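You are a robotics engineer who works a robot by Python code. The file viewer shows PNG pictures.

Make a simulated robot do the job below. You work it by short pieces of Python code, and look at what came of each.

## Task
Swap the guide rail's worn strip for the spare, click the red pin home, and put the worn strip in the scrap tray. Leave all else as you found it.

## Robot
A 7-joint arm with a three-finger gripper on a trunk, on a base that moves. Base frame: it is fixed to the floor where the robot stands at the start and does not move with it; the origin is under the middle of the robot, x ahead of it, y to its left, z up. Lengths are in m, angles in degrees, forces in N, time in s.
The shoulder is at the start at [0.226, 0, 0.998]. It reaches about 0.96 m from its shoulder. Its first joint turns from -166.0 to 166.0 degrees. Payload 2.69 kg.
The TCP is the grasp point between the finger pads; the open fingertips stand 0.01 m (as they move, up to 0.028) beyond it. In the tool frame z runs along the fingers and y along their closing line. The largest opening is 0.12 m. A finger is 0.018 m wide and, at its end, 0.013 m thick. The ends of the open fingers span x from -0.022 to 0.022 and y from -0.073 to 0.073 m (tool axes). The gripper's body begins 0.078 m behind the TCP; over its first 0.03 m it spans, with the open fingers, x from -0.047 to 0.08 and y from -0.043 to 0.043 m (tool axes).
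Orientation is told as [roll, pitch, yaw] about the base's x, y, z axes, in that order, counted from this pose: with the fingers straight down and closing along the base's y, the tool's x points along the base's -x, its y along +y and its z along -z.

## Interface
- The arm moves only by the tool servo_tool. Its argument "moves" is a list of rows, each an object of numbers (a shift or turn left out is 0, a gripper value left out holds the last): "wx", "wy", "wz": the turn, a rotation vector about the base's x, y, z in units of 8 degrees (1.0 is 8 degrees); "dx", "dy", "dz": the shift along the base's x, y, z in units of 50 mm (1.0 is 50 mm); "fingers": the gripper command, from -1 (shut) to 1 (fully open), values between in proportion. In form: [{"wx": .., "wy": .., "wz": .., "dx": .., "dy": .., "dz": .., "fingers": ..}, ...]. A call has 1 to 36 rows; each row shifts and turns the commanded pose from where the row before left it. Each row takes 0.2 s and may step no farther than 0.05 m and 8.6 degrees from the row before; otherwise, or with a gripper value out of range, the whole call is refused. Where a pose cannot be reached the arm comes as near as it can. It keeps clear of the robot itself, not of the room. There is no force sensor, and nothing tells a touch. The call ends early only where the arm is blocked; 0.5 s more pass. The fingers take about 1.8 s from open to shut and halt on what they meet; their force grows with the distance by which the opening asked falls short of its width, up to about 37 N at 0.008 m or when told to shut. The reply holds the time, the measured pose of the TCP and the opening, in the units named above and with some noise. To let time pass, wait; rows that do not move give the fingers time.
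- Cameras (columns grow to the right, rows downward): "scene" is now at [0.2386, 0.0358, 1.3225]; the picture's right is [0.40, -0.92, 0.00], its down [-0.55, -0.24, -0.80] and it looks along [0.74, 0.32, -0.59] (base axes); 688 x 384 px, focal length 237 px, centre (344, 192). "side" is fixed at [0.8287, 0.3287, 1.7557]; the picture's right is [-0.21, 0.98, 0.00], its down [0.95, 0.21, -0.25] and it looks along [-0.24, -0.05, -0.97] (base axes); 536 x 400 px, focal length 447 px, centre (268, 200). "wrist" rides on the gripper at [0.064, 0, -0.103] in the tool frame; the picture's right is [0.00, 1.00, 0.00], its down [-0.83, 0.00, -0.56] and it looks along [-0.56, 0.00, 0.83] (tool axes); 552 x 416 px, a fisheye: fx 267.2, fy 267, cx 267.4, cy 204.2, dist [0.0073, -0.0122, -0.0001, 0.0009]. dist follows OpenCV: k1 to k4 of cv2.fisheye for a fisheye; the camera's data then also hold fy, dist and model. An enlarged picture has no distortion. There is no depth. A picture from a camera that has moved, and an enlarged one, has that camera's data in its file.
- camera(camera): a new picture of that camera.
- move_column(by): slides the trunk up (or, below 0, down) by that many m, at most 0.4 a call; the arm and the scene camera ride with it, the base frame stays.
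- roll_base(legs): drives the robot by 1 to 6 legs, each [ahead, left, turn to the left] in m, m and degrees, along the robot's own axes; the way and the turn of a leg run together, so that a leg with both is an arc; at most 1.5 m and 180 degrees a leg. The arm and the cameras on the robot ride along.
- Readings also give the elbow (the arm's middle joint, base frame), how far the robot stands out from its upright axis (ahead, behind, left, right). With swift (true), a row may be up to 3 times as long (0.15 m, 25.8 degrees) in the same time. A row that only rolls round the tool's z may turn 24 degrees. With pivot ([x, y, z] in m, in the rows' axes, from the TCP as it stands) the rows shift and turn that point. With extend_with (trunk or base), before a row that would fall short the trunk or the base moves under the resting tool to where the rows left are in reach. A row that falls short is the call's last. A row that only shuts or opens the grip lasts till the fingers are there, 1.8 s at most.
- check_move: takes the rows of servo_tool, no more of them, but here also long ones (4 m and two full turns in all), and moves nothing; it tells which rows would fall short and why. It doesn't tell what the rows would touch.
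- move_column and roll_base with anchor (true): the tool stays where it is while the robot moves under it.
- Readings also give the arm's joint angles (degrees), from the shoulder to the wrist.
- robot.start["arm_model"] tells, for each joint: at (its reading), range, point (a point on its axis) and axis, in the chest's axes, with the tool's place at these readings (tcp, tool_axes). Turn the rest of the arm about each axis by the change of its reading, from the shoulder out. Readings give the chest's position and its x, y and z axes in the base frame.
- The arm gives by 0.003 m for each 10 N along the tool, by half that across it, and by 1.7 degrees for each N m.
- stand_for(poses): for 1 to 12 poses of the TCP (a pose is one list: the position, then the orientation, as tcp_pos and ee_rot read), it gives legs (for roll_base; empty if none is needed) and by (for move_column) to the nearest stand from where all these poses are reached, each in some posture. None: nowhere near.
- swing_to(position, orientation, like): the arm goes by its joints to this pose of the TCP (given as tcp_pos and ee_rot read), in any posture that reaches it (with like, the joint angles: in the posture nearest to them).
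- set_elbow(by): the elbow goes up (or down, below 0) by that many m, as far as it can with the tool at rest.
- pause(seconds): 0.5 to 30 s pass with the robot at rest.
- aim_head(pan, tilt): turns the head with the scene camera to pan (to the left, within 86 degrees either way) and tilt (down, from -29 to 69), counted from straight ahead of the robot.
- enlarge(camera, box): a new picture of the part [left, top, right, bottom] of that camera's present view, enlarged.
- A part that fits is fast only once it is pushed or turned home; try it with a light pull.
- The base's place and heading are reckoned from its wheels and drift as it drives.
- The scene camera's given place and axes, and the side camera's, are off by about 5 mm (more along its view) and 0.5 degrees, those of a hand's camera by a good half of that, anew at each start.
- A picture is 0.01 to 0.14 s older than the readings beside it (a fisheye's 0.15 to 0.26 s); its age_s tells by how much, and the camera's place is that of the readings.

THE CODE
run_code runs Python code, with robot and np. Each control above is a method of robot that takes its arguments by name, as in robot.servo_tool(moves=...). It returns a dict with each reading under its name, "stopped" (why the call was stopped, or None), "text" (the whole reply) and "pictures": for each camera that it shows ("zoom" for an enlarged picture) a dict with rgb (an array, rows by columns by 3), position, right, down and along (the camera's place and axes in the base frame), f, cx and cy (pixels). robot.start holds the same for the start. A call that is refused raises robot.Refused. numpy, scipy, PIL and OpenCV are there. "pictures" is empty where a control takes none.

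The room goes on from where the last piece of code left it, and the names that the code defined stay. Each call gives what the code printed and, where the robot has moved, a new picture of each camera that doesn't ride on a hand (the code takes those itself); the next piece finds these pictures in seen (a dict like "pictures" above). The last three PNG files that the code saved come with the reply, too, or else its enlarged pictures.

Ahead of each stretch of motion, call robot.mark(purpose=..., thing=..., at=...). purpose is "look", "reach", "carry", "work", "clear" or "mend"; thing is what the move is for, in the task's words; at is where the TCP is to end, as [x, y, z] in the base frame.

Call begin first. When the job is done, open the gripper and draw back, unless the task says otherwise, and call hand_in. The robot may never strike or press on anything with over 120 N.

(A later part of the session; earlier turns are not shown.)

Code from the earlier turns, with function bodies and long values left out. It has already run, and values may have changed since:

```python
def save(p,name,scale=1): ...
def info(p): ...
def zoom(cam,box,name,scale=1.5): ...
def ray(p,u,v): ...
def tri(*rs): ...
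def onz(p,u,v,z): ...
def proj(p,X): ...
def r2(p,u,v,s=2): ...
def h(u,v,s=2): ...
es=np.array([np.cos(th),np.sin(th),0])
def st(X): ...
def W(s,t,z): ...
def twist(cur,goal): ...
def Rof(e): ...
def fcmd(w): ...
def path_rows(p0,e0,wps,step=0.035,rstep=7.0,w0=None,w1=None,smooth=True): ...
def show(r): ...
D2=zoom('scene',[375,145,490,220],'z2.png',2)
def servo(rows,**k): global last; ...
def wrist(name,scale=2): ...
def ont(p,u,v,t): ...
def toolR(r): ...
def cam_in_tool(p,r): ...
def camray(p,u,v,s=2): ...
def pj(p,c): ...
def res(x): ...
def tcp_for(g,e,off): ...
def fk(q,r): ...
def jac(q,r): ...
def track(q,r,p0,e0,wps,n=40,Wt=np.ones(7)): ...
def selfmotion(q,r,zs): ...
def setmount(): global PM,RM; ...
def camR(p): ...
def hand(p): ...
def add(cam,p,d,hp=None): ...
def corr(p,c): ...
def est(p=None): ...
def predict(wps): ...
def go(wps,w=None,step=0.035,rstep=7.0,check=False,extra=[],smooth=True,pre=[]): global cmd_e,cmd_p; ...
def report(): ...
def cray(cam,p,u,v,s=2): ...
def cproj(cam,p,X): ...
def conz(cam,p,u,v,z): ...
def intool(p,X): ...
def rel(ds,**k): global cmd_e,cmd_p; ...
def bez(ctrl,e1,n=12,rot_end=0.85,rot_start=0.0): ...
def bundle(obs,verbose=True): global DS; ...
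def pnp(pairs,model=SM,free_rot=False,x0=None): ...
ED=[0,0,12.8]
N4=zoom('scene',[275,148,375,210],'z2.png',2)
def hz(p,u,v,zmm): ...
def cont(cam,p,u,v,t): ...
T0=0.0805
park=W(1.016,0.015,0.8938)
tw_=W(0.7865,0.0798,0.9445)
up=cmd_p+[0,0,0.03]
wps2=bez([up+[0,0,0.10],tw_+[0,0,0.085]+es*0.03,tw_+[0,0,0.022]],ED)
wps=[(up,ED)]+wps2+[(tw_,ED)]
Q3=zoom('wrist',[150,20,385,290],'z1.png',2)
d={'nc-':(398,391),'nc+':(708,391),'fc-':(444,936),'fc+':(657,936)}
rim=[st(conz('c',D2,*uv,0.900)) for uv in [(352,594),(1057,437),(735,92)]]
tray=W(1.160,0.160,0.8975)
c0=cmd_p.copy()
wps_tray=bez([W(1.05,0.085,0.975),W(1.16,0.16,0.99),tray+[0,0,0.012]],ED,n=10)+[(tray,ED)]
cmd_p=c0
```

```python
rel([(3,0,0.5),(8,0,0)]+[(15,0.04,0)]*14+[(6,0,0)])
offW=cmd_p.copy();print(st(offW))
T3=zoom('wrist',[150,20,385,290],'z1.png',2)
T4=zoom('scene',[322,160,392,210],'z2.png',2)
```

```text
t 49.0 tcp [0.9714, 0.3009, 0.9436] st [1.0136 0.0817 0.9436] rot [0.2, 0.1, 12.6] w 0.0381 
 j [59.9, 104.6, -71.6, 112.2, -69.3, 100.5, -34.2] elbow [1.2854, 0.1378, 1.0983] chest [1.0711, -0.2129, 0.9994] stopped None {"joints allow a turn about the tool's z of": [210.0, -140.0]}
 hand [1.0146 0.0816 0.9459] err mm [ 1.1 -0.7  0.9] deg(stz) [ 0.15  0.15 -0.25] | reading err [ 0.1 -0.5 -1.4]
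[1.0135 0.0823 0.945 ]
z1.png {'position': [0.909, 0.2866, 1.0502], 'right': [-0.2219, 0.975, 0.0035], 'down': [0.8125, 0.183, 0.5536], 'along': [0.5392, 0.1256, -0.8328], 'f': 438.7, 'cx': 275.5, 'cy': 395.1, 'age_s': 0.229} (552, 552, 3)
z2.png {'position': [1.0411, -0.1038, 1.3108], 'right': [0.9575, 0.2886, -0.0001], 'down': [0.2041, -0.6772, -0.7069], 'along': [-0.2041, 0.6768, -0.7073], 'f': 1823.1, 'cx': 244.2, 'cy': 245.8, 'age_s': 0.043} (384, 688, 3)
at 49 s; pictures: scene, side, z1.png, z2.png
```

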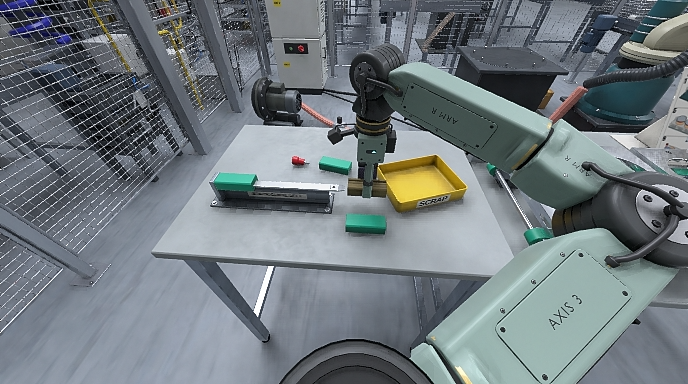

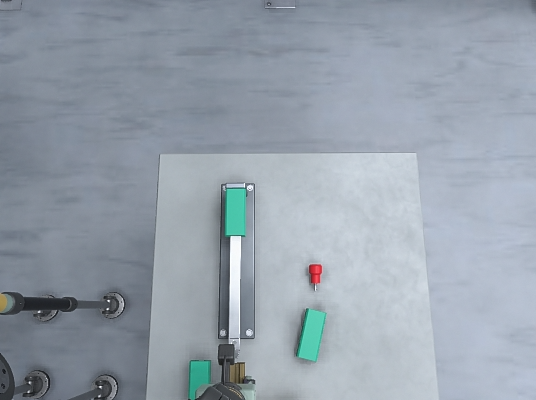

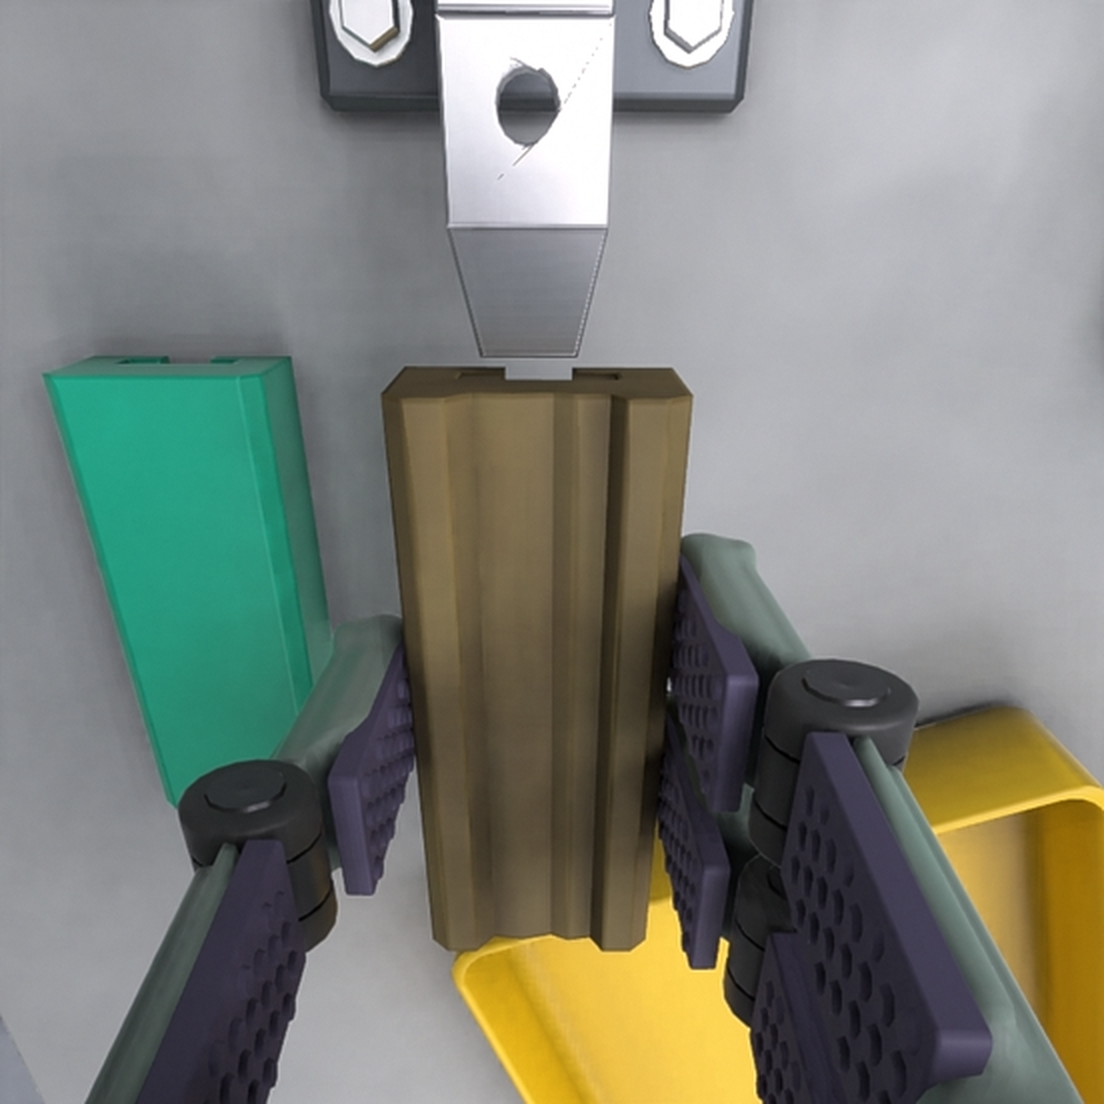

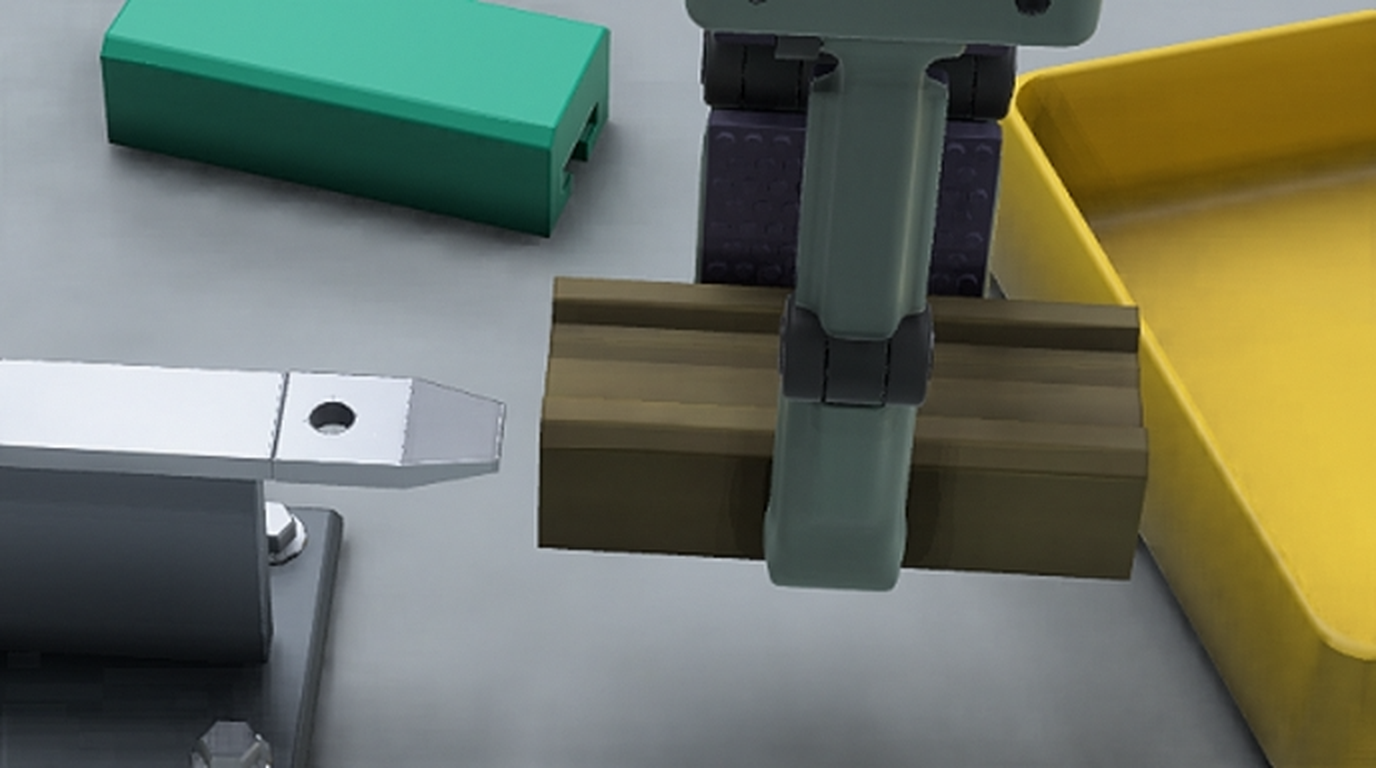

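```python
tray=W(1.158,0.160,0.8975)
wps_tray=bez([W(1.05,0.085,0.972),W(1.158,0.16,0.985),tray+[0,0,0.012]],ED,n=10)+[(tray,ED)]
robot.mark(purpose='carry',thing='worn strip',at=tray.tolist())
go(wps_tray,step=0.025,extra=[{'dz':0.0}])
U3=wrist('z1.png')
U4=zoom('scene',[370,145,485,215],'z2.png',2)
```

```text
t 51.6 tcp [1.095, 0.4089, 0.8969] st [1.1578 0.1602 0.8969] rot [0.2, 0.0, 12.6] w 0.0381 
 j [64.6, 100.5, -80.5, 94.2, -78.8, 98.4, -59.5] elbow [1.3091, 0.1254, 1.0736] chest [1.0717, -0.2139, 1.0011] stopped None {"joints allow a turn about the tool's z of": [240.0, -110.0]}
 hand [1.1588 0.1606 0.8979] err mm [0.8 0.6 0.4] deg(stz) [ 0.1   0.07 -0.2 ] | reading err [-0.2  0.2 -0.6]
z2.png {'position': [1.0411, -0.1039, 1.3122], 'right': [0.9575, 0.2886, 0.0], 'down': [0.2041, -0.6771, -0.707], 'along': [-0.204, 0.6769, -0.7072], 'f': 1302.2, 'cx': -114.1, 'cy': 257.8, 'age_s': 0.037} (384, 688, 3)
at 52 s; pictures: scene, side, z1.png, z2.png
```

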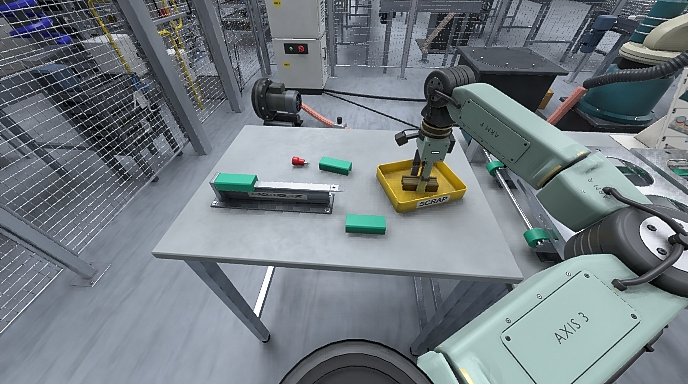

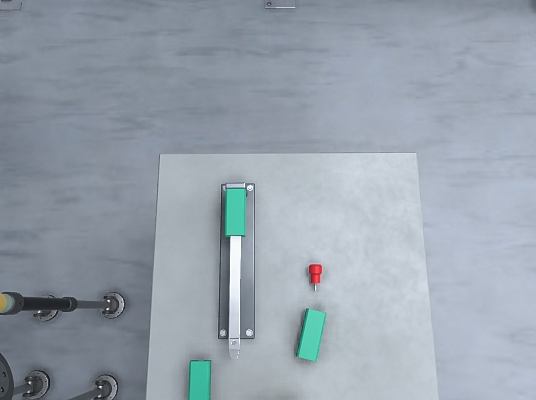

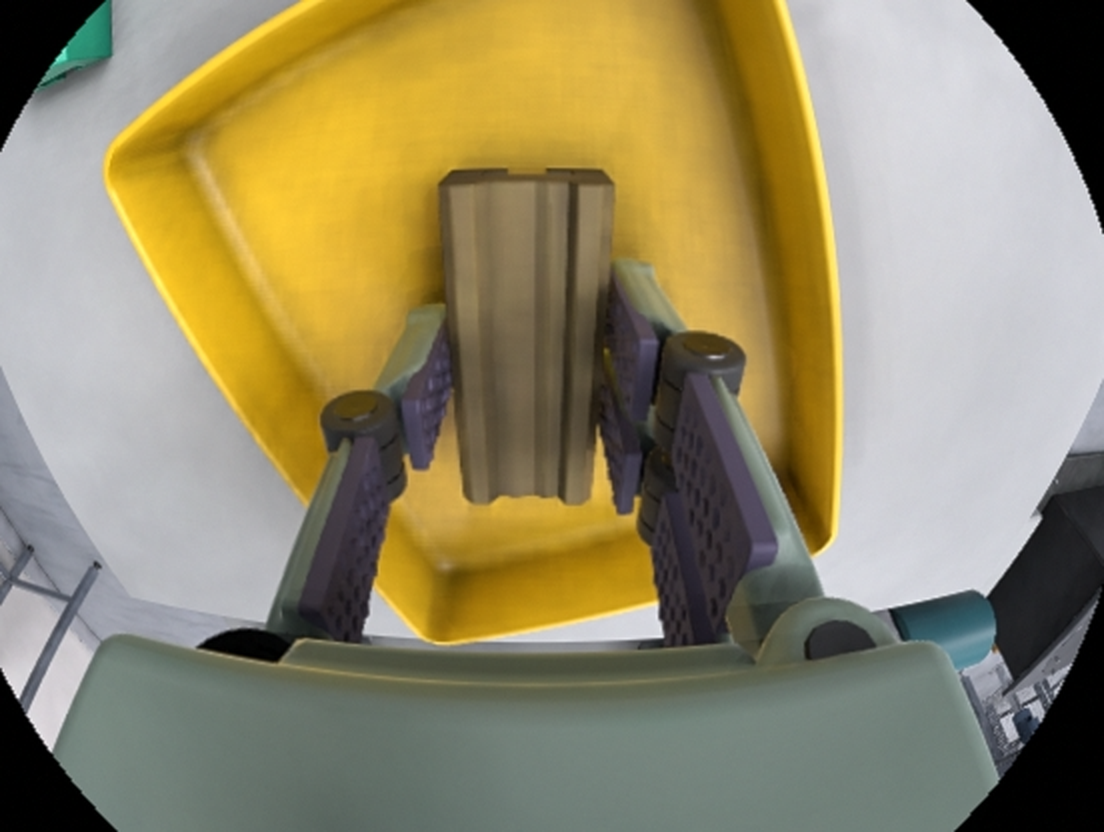

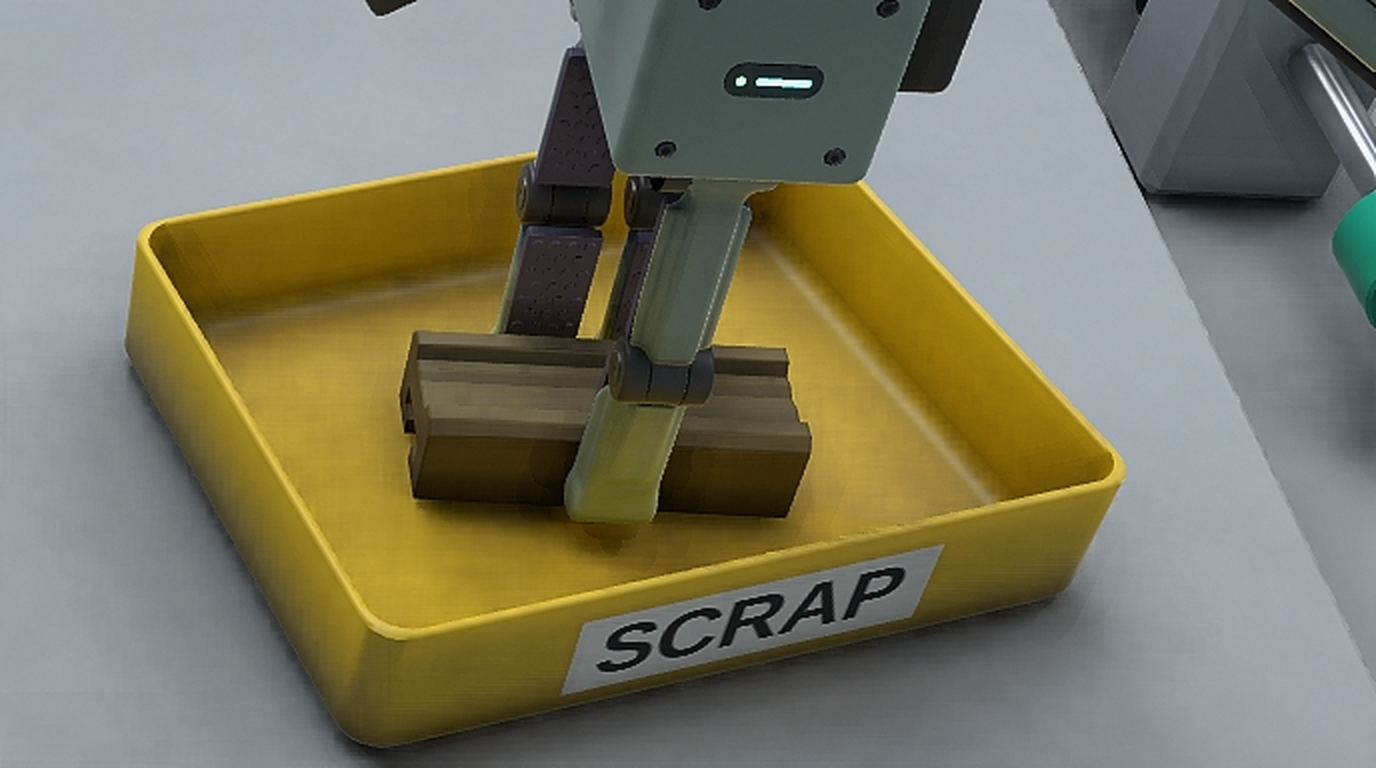

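```python
robot.mark(purpose='clear',thing='worn strip',at=(tray+[0,0,0.035]).tolist())
rel([(0,0,0,0.06)])
ES=[0,0,-1.2];ts=W(0.9238,0.2265,0.8942)
up=cmd_p+[0,0,0.035]
c0=cmd_p.copy();cmd_p=up;wps2=bez([up+[0,0,0.06],ts+[0,0,0.11],ts+[0,0,0.03]],ES);cmd_p=c0
wps=[(up,ED)]+wps2+[(ts+[0,0,0.003],ES)]
print(np.array([st(p) for p,_ in wps]))
predict(wps)
robot.mark(purpose='reach',thing='spare strip',at=ts.tolist())
go(wps,w=0.06,step=0.03,extra=[{'dz':float(-0.003/0.05)},{'dz':0.0},{'dz':0.0}]);cmd_p=ts.copy()
V3=zoom('wrist',[150,20,385,290],'z1.png',2)
V4=zoom('scene',[285,130,385,190],'z2.png',2)
```

```text
t 52.4 tcp [1.0948, 0.4089, 0.8968] st [1.1576 0.1602 0.8968] rot [0.2, 0.1, 12.6] w 0.0605 
 j [64.6, 100.5, -80.5, 94.2, -78.8, 98.4, -59.5] elbow [1.3091, 0.1254, 1.0736] chest [1.0716, -0.2138, 1.0011] stopped None {"joints allow a turn about the tool's z of": [240.0, -110.0]}
 hand [1.1586 0.1607 0.8978] err mm [0.6 0.7 0.3] deg(stz) [ 0.09  0.09 -0.18] | reading err [-0.4  0.2 -0.7]
[[1.158  0.16   0.9325]
 [1.1534 0.1613 0.9465]
 [1.1407 0.1649 0.9583]
 [1.1214 0.1704 0.9678]
 [1.0973 0.1772 0.9748]
 [1.0699 0.185  0.9792]
 [1.0409 0.1932 0.9808]
 [1.0119 0.2015 0.9796]
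 [0.9845 0.2093 0.9752]
 [0.9604 0.2161 0.9677]
 [0.9411 0.2216 0.9568]
 [0.9284 0.2252 0.9423]
 [0.9238 0.2265 0.9242]
 [0.9238 0.2265 0.8972]]
pred end q [ 34. 104. -87.  82. -76.  95. -28.] elbow [ 1.1697 -0.0359  1.0924] min elbow z 1.073 q max [ 65. 109. -77.  94. -72. 103. -28.] q min [ 33. 101. -87.  79. -79.  95. -61.]
t 55.9 tcp [0.8535, 0.4211, 0.8937] st [0.9248 0.2248 0.8937] rot [0.3, 0.0, -1.1] w 0.0605 
 j [34.2, 104.2, -87.0, 83.2, -76.4, 94.4, -27.4] elbow [1.1524, 0.2214, 1.0917] chest [1.0716, -0.2139, 1.0011] stopped None {"joints allow a turn about the tool's z of": [200.0, -140.0]}
 hand [0.9251 0.2252 0.8936] err mm [ 1.3 -1.3 -3.6] deg(stz) [ 0.2  -0.02  0.13] | reading err [ 1.  -1.7 -3.5]
z1.png {'position': [0.7885, 0.4225, 0.9978], 'right': [0.014, 0.9999, 0.0042], 'down': [0.8315, -0.0139, 0.5554], 'along': [0.5554, -0.0043, -0.8316], 'f': 438.7, 'cx': 275.5, 'cy': 395.1, 'age_s': 0.215} (552, 552, 3)
z2.png {'position': [1.041, -0.1037, 1.3121], 'right': [0.9575, 0.2886, 0.0], 'down': [0.2041, -0.6772, -0.7069], 'along': [-0.204, 0.6768, -0.7073], 'f': 1519.2, 'cx': 401.6, 'cy': 396.8, 'age_s': 0.029} (384, 688, 3)
at 56 s; pictures: scene, side, z1.png, z2.png
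```

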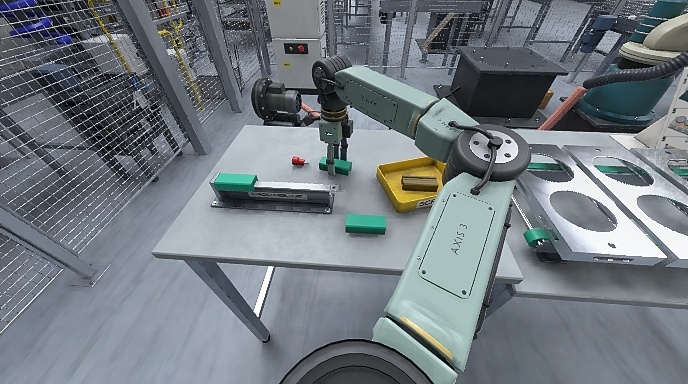

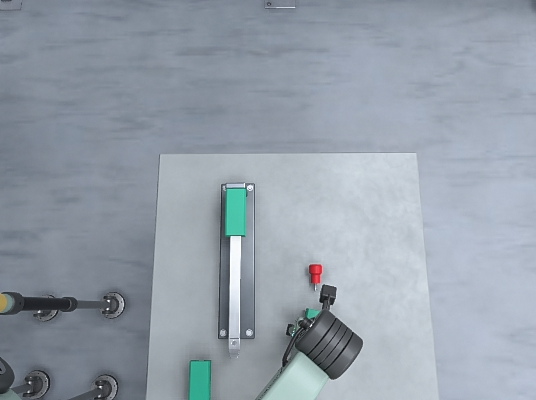

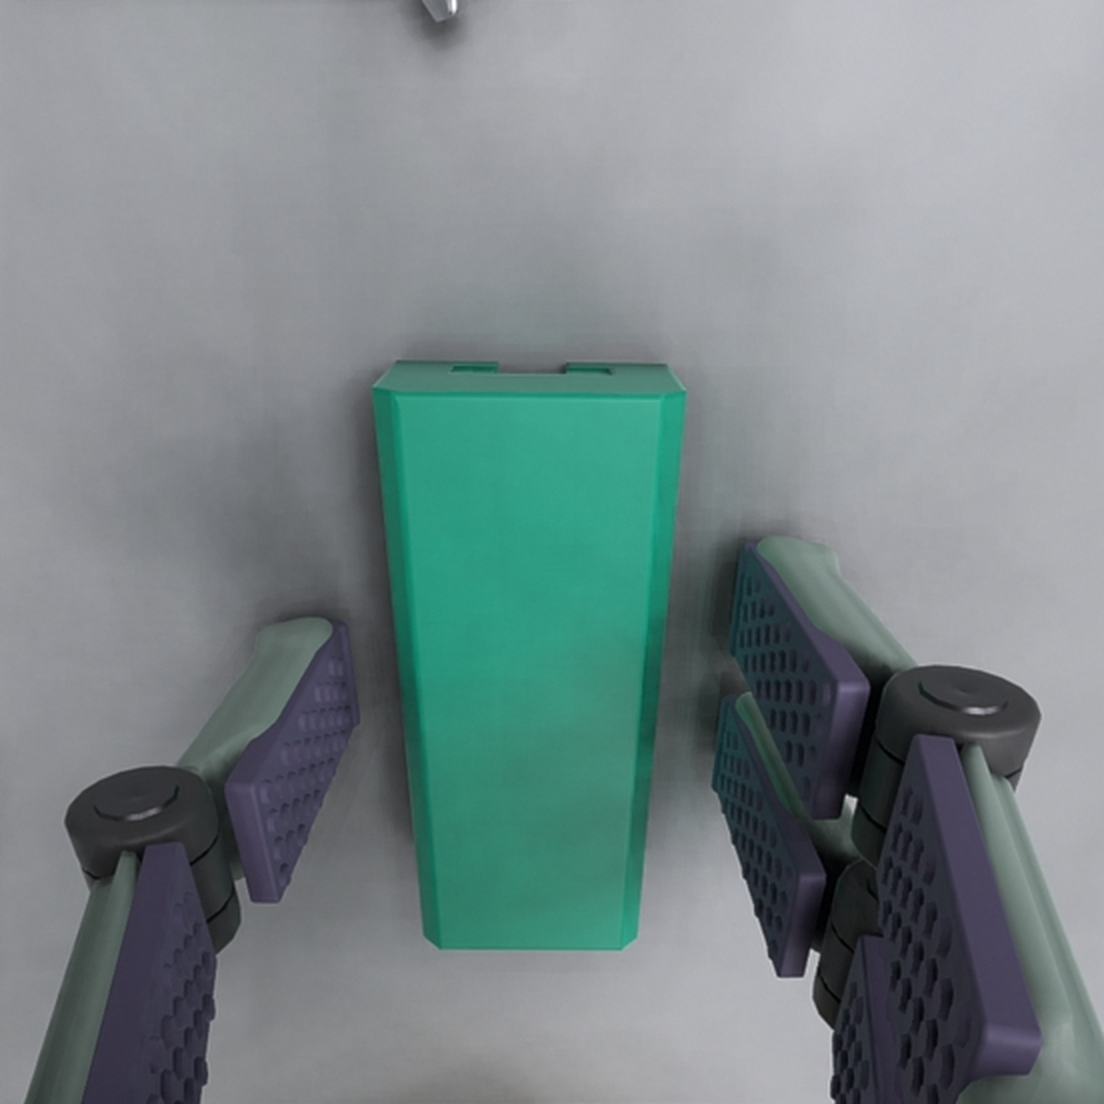

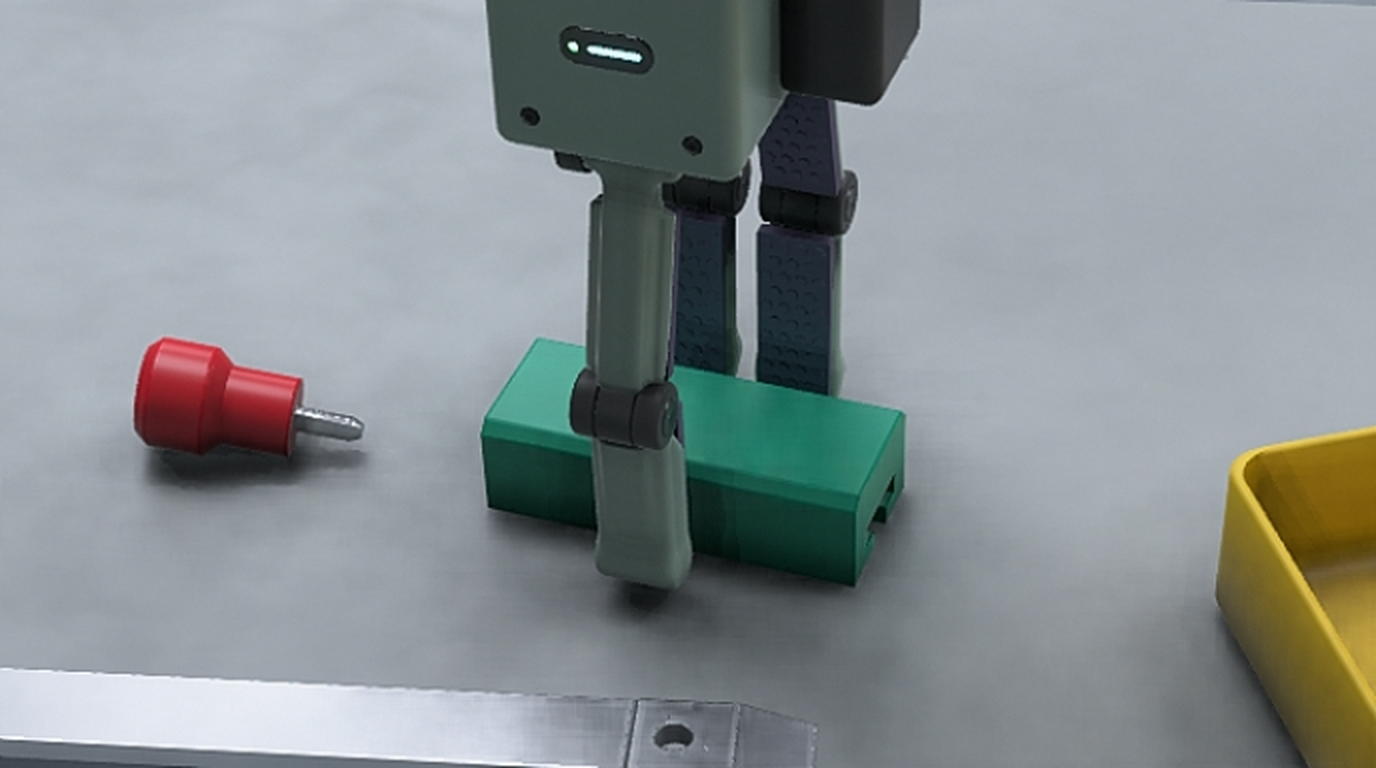

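```python
d={'nt-':(399,395),'nt+':(660,398),'ft-':(440,949),'ft+':(622,950),'nc-':(373,388),'nc+':(686,392),'fc-':(423,937),'fc+':(638,938)}
pnp([(V3,d)])
rel([(-0.3,-1.1,0,0.042),(0,0,0,0.0),(0,0,0,0.0)])
V5=zoom('wrist',[150,20,385,290],'z1.png',2)
ED=[0,0,12.75]
thr=W(1.0135,0.0822,0.9455)
up=cmd_p+[0,0,0.012]
c0=cmd_p.copy();cmd_p=up;wps=[(up,ES)]+bez([up+[0,0,0.055],W(1.025,0.18,0.96),W(1.035,0.0822,0.9455),thr],ED,n=14,rot_end=0.75);cmd_p=c0
print(np.array([np.r_[st(p),e[2]] for p,e in wps]));predict(wps)
```

```text
pose [-1.35 -1.36 -4.74 -0.08] rms px 1.89
t 57.4 tcp [0.8535, 0.4212, 0.8939] st [0.9248 0.2249 0.8939] rot [0.3, 0.1, -1.4] w 0.0382 
 j [34.2, 104.3, -87.0, 83.2, -76.4, 94.3, -27.0] elbow [1.1524, 0.2214, 1.0917] chest [1.0717, -0.2138, 1.0011] stopped None {"joints allow a turn about the tool's z of": [200.0, -140.0]}
 hand [0.9251 0.2252 0.8937] err mm [ 1.6 -0.2 -0.5] deg(stz) [ 0.28 -0.03 -0.26] | reading err [ 1.3 -0.5 -0.3]
z1.png {'position': [0.7885, 0.4228, 0.9979], 'right': [0.0208, 0.9998, 0.0056], 'down': [0.8315, -0.0204, 0.5551], 'along': [0.5551, -0.0068, -0.8317], 'f': 438.7, 'cx': 275.5, 'cy': 395.1, 'age_s': 0.246} (552, 552, 3)
[[ 0.9235  0.2254  0.9062 -1.2   ]
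 [ 0.9263  0.224   0.9203  0.1286]
 [ 0.9338  0.2198  0.9312  1.4571]
 [ 0.9444  0.2129  0.9395  2.7857]
 [ 0.9569  0.2036  0.9454  4.1143]
 [ 0.9701  0.1919  0.9493  5.4429]
 [ 0.9831  0.1785  0.9515  6.7714]
 [ 0.9951  0.1636  0.9524  8.1   ]
 [ 1.0053  0.148   0.9522  9.4286]
 [ 1.0133  0.1322  0.9513 10.7571]
 [ 1.0187  0.1171  0.9499 12.0857]
 [ 1.0214  0.1036  0.9484 12.75  ]
 [ 1.0213  0.0925  0.9469 12.75  ]
 [ 1.0186  0.085   0.9459 12.75  ]
 [ 1.0135  0.0822  0.9455 12.75  ]]
pred end q [ 60. 106. -73. 112. -68.  99. -35.] elbow [ 1.2845 -0.1476  1.1128] min elbow z 1.092 q max [ 61. 108. -73. 112. -68. 100. -27.] q min [ 34. 104. -87.  81. -76.  94. -39.]
at 57 s; pictures: scene, side, z1.png
```

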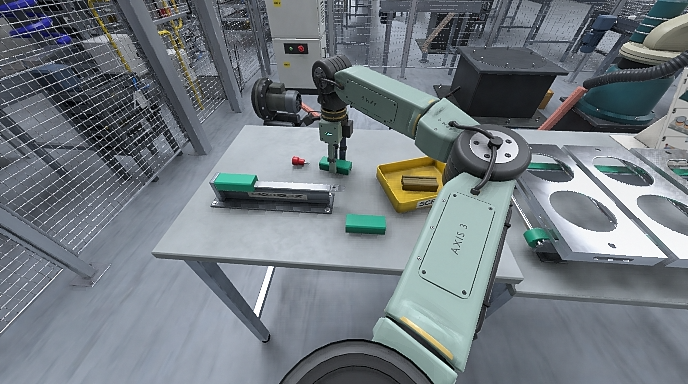

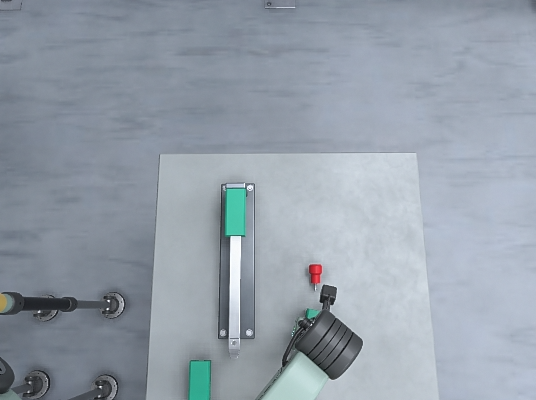

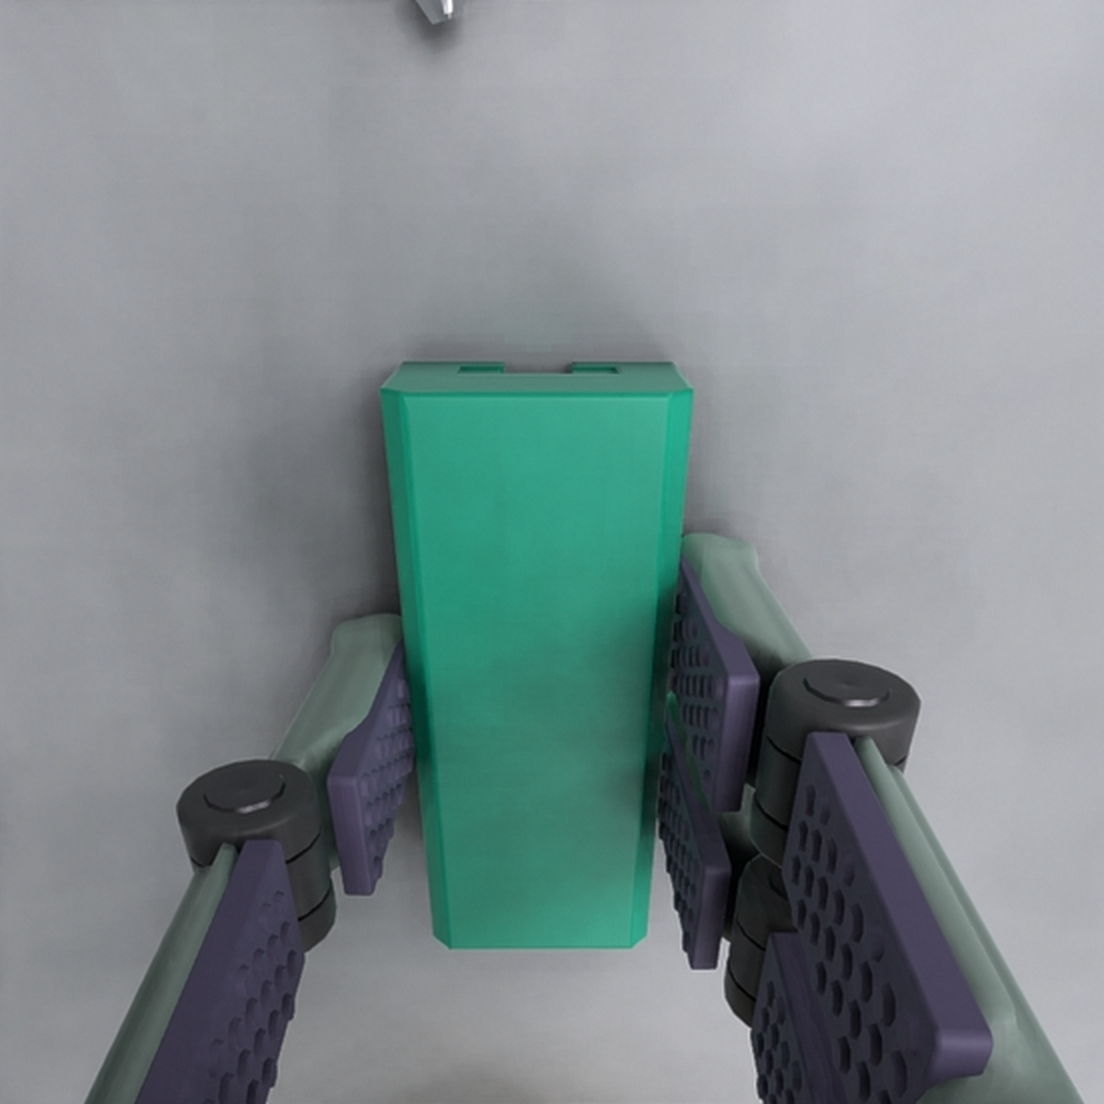

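```python
robot.mark(purpose='carry',thing='spare strip',at=thr.tolist())
wps=[(p-np.array([0,0,0.0005*i/14]),e) for i,(p,e) in enumerate(wps)]
go(wps,step=0.022,extra=[{'dz':0.0},{'dz':0.0}])
X3=zoom('wrist',[150,20,385,290],'z1.png',2)
X4=zoom('scene',[322,160,392,210],'z2.png',2)
X5=zoom('wrist',[215,25,320,115],'z3.png',2)
```

```text
t 60.3 tcp [0.9708, 0.3014, 0.9429] st [1.0132 0.0824 0.9429] rot [-0.2, -0.1, 13.0] w 0.0382 
 j [60.3, 106.4, -73.3, 112.2, -68.2, 98.6, -35.2] elbow [1.2859, 0.1368, 1.1129] chest [1.0716, -0.2138, 1.0011] stopped None {"joints allow a turn about the tool's z of": [210.0, -140.0]}
 hand [1.0136 0.0825 0.9441] err mm [ 0.1  0.3 -0.9] deg(stz) [-0.15  0.05  0.11] | reading err [-0.3  0.2 -2.1]
z1.png {'position': [0.9076, 0.2875, 1.0483], 'right': [-0.2272, 0.9739, -0.0019], 'down': [0.8099, 0.1901, 0.5549], 'along': [0.5408, 0.1246, -0.8319], 'f': 438.7, 'cx': 275.5, 'cy': 395.1, 'age_s': 0.24} (552, 552, 3)
z2.png {'position': [1.041, -0.1037, 1.3121], 'right': [0.9575, 0.2886, 0.0], 'down': [0.2041, -0.6773, -0.7068], 'along': [-0.204, 0.6768, -0.7074], 'f': 1823.1, 'cx': 244.2, 'cy': 245.8, 'age_s': 0.02} (384, 688, 3)
z3.png {'position': [0.9076, 0.2875, 1.0483], 'right': [-0.2272, 0.9739, -0.0019], 'down': [0.8099, 0.1901, 0.5549], 'along': [0.5408, 0.1246, -0.8319], 'f': 1168.8, 'cx': 275.5, 'cy': 950.0, 'age_s': 0.24} (552, 552, 3)
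at 60 s; pictures: scene, side, z1.png, z2.png, z3.png
```

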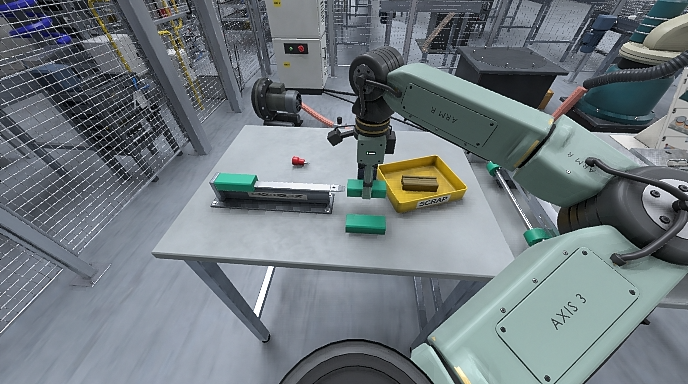

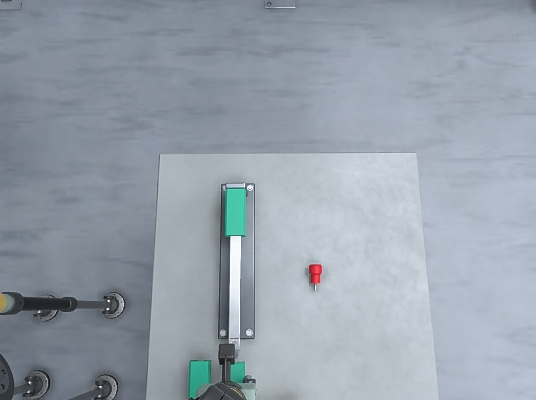

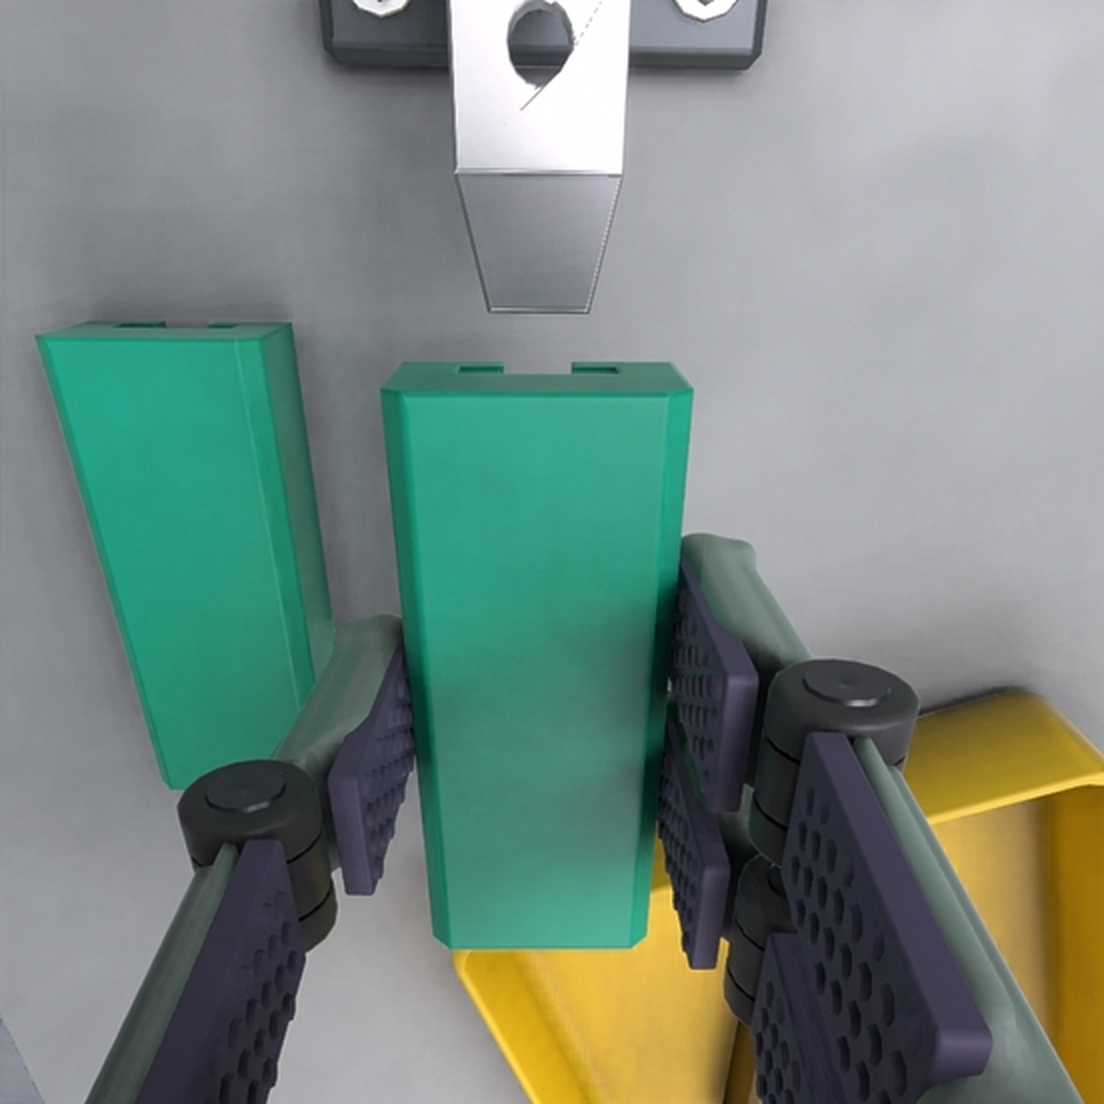

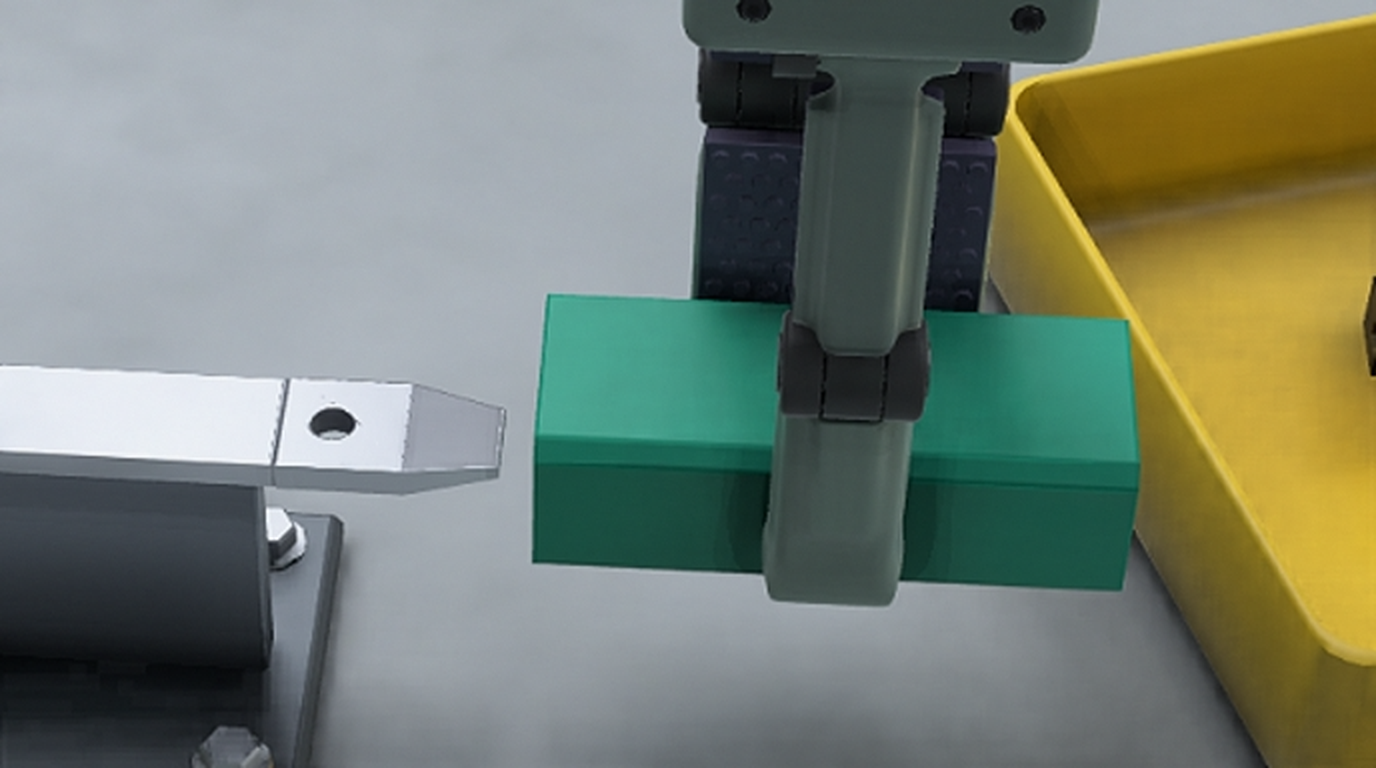

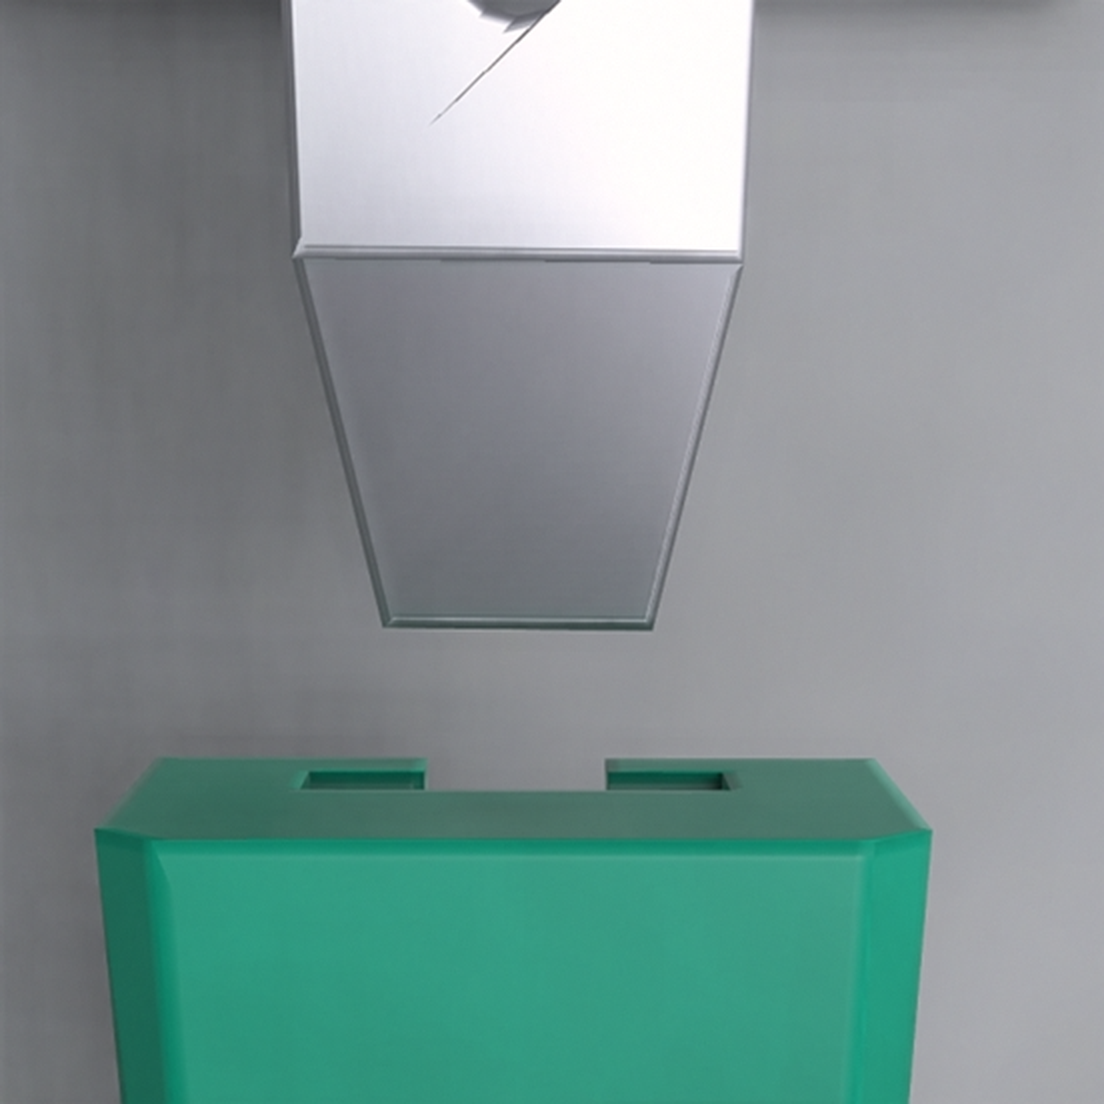

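```python
print('strip',cont('c',X4,533,562,T0-0.019),cont('c',X4,1121,590,T0-0.019),cont('c',X4,534,459,T0-0.019),cont('c',X4,1139,486,T0-0.019))
print('rail',cont('c',X4,402,471,T0-0.01),cont('c',X4,402,493,T0-0.01),cont('c',X4,498,469,T0-0.0062),cont('c',X4,498,478,T0-0.0062))
print('worn, just off:',cont('c',T4,538,547,T0-0.019),cont('c',T4,1130,579,T0-0.019),cont('c',T4,402,465,T0-0.01))
print('on rail ',cont('c',N4,259,558,T0-0.019),cont('c',N4,726,582,T0-0.019),cont('c',N4,856,518,T0-0.01))
```

```text
strip [968.88  61.5  910.95] [1059.54   61.5   911.67] [968.9  61.5 933.4] [1059.52   61.5   934.28]
rail [947.78  70.5  920.43] [947.69  70.5  915.57] [962.47  74.3  918.18] [962.47  74.3  916.2 ]
worn, just off: [969.65  61.5  913.02] [1060.65   61.5   912.87] [947.82  70.5  920.41]
on rail  [832.1   61.5  910.29] [923.7   61.5  910.51] [948.26  70.5  920.78]
at 60 s; pictures: none, as the robot has not moved
```

```python
robot.mark(purpose='work',thing='spare strip',at=W(0.786,0.0817,0.9444).tolist())
ED=[0,0,12.55]
go([(cmd_p+W(-0.007,0,-0.0006),ED),(cmd_p+W(-0.060,0,-0.0006),ED)],step=0.007)
Y3=zoom('wrist',[150,20,385,290],'z1.png',2)
Y4=zoom('scene',[290,155,380,215],'z2.png',2)
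```

```text
t 62.9 tcp [0.913, 0.2883, 0.943] st [0.9539 0.0822 0.943 ] rot [-0.5, -0.2, 12.5] w 0.0382 
 j [52.4, 108.3, -74.9, 111.5, -67.0, 96.9, -28.0] elbow [1.2442, 0.1657, 1.1228] chest [1.0719, -0.2141, 1.0012] stopped None {"joints allow a turn about the tool's z of": [200.0, -150.0]}
 hand [0.9551 0.0825 0.9422] err mm [ 1.6  0.3 -2.2] deg(stz) [-0.39 -0.04  0.  ] | reading err [ 0.4 -0.  -1.4]
z1.png {'position': [0.8501, 0.2754, 1.0463], 'right': [-0.2219, 0.975, -0.0061], 'down': [0.8095, 0.1878, 0.5562], 'along': [0.5436, 0.1185, -0.831], 'f': 438.7, 'cx': 275.5, 'cy': 395.1, 'age_s': 0.218} (552, 552, 3)
z2.png {'position': [1.0414, -0.1041, 1.3123], 'right': [0.9575, 0.2885, -0.0002], 'down': [0.2039, -0.677, -0.7072], 'along': [-0.2042, 0.6771, -0.707], 'f': 1519.2, 'cx': 401.6, 'cy': 236.8, 'age_s': 0.031} (384, 688, 3)
at 63 s; pictures: scene, side, z1.png, z2.png
```

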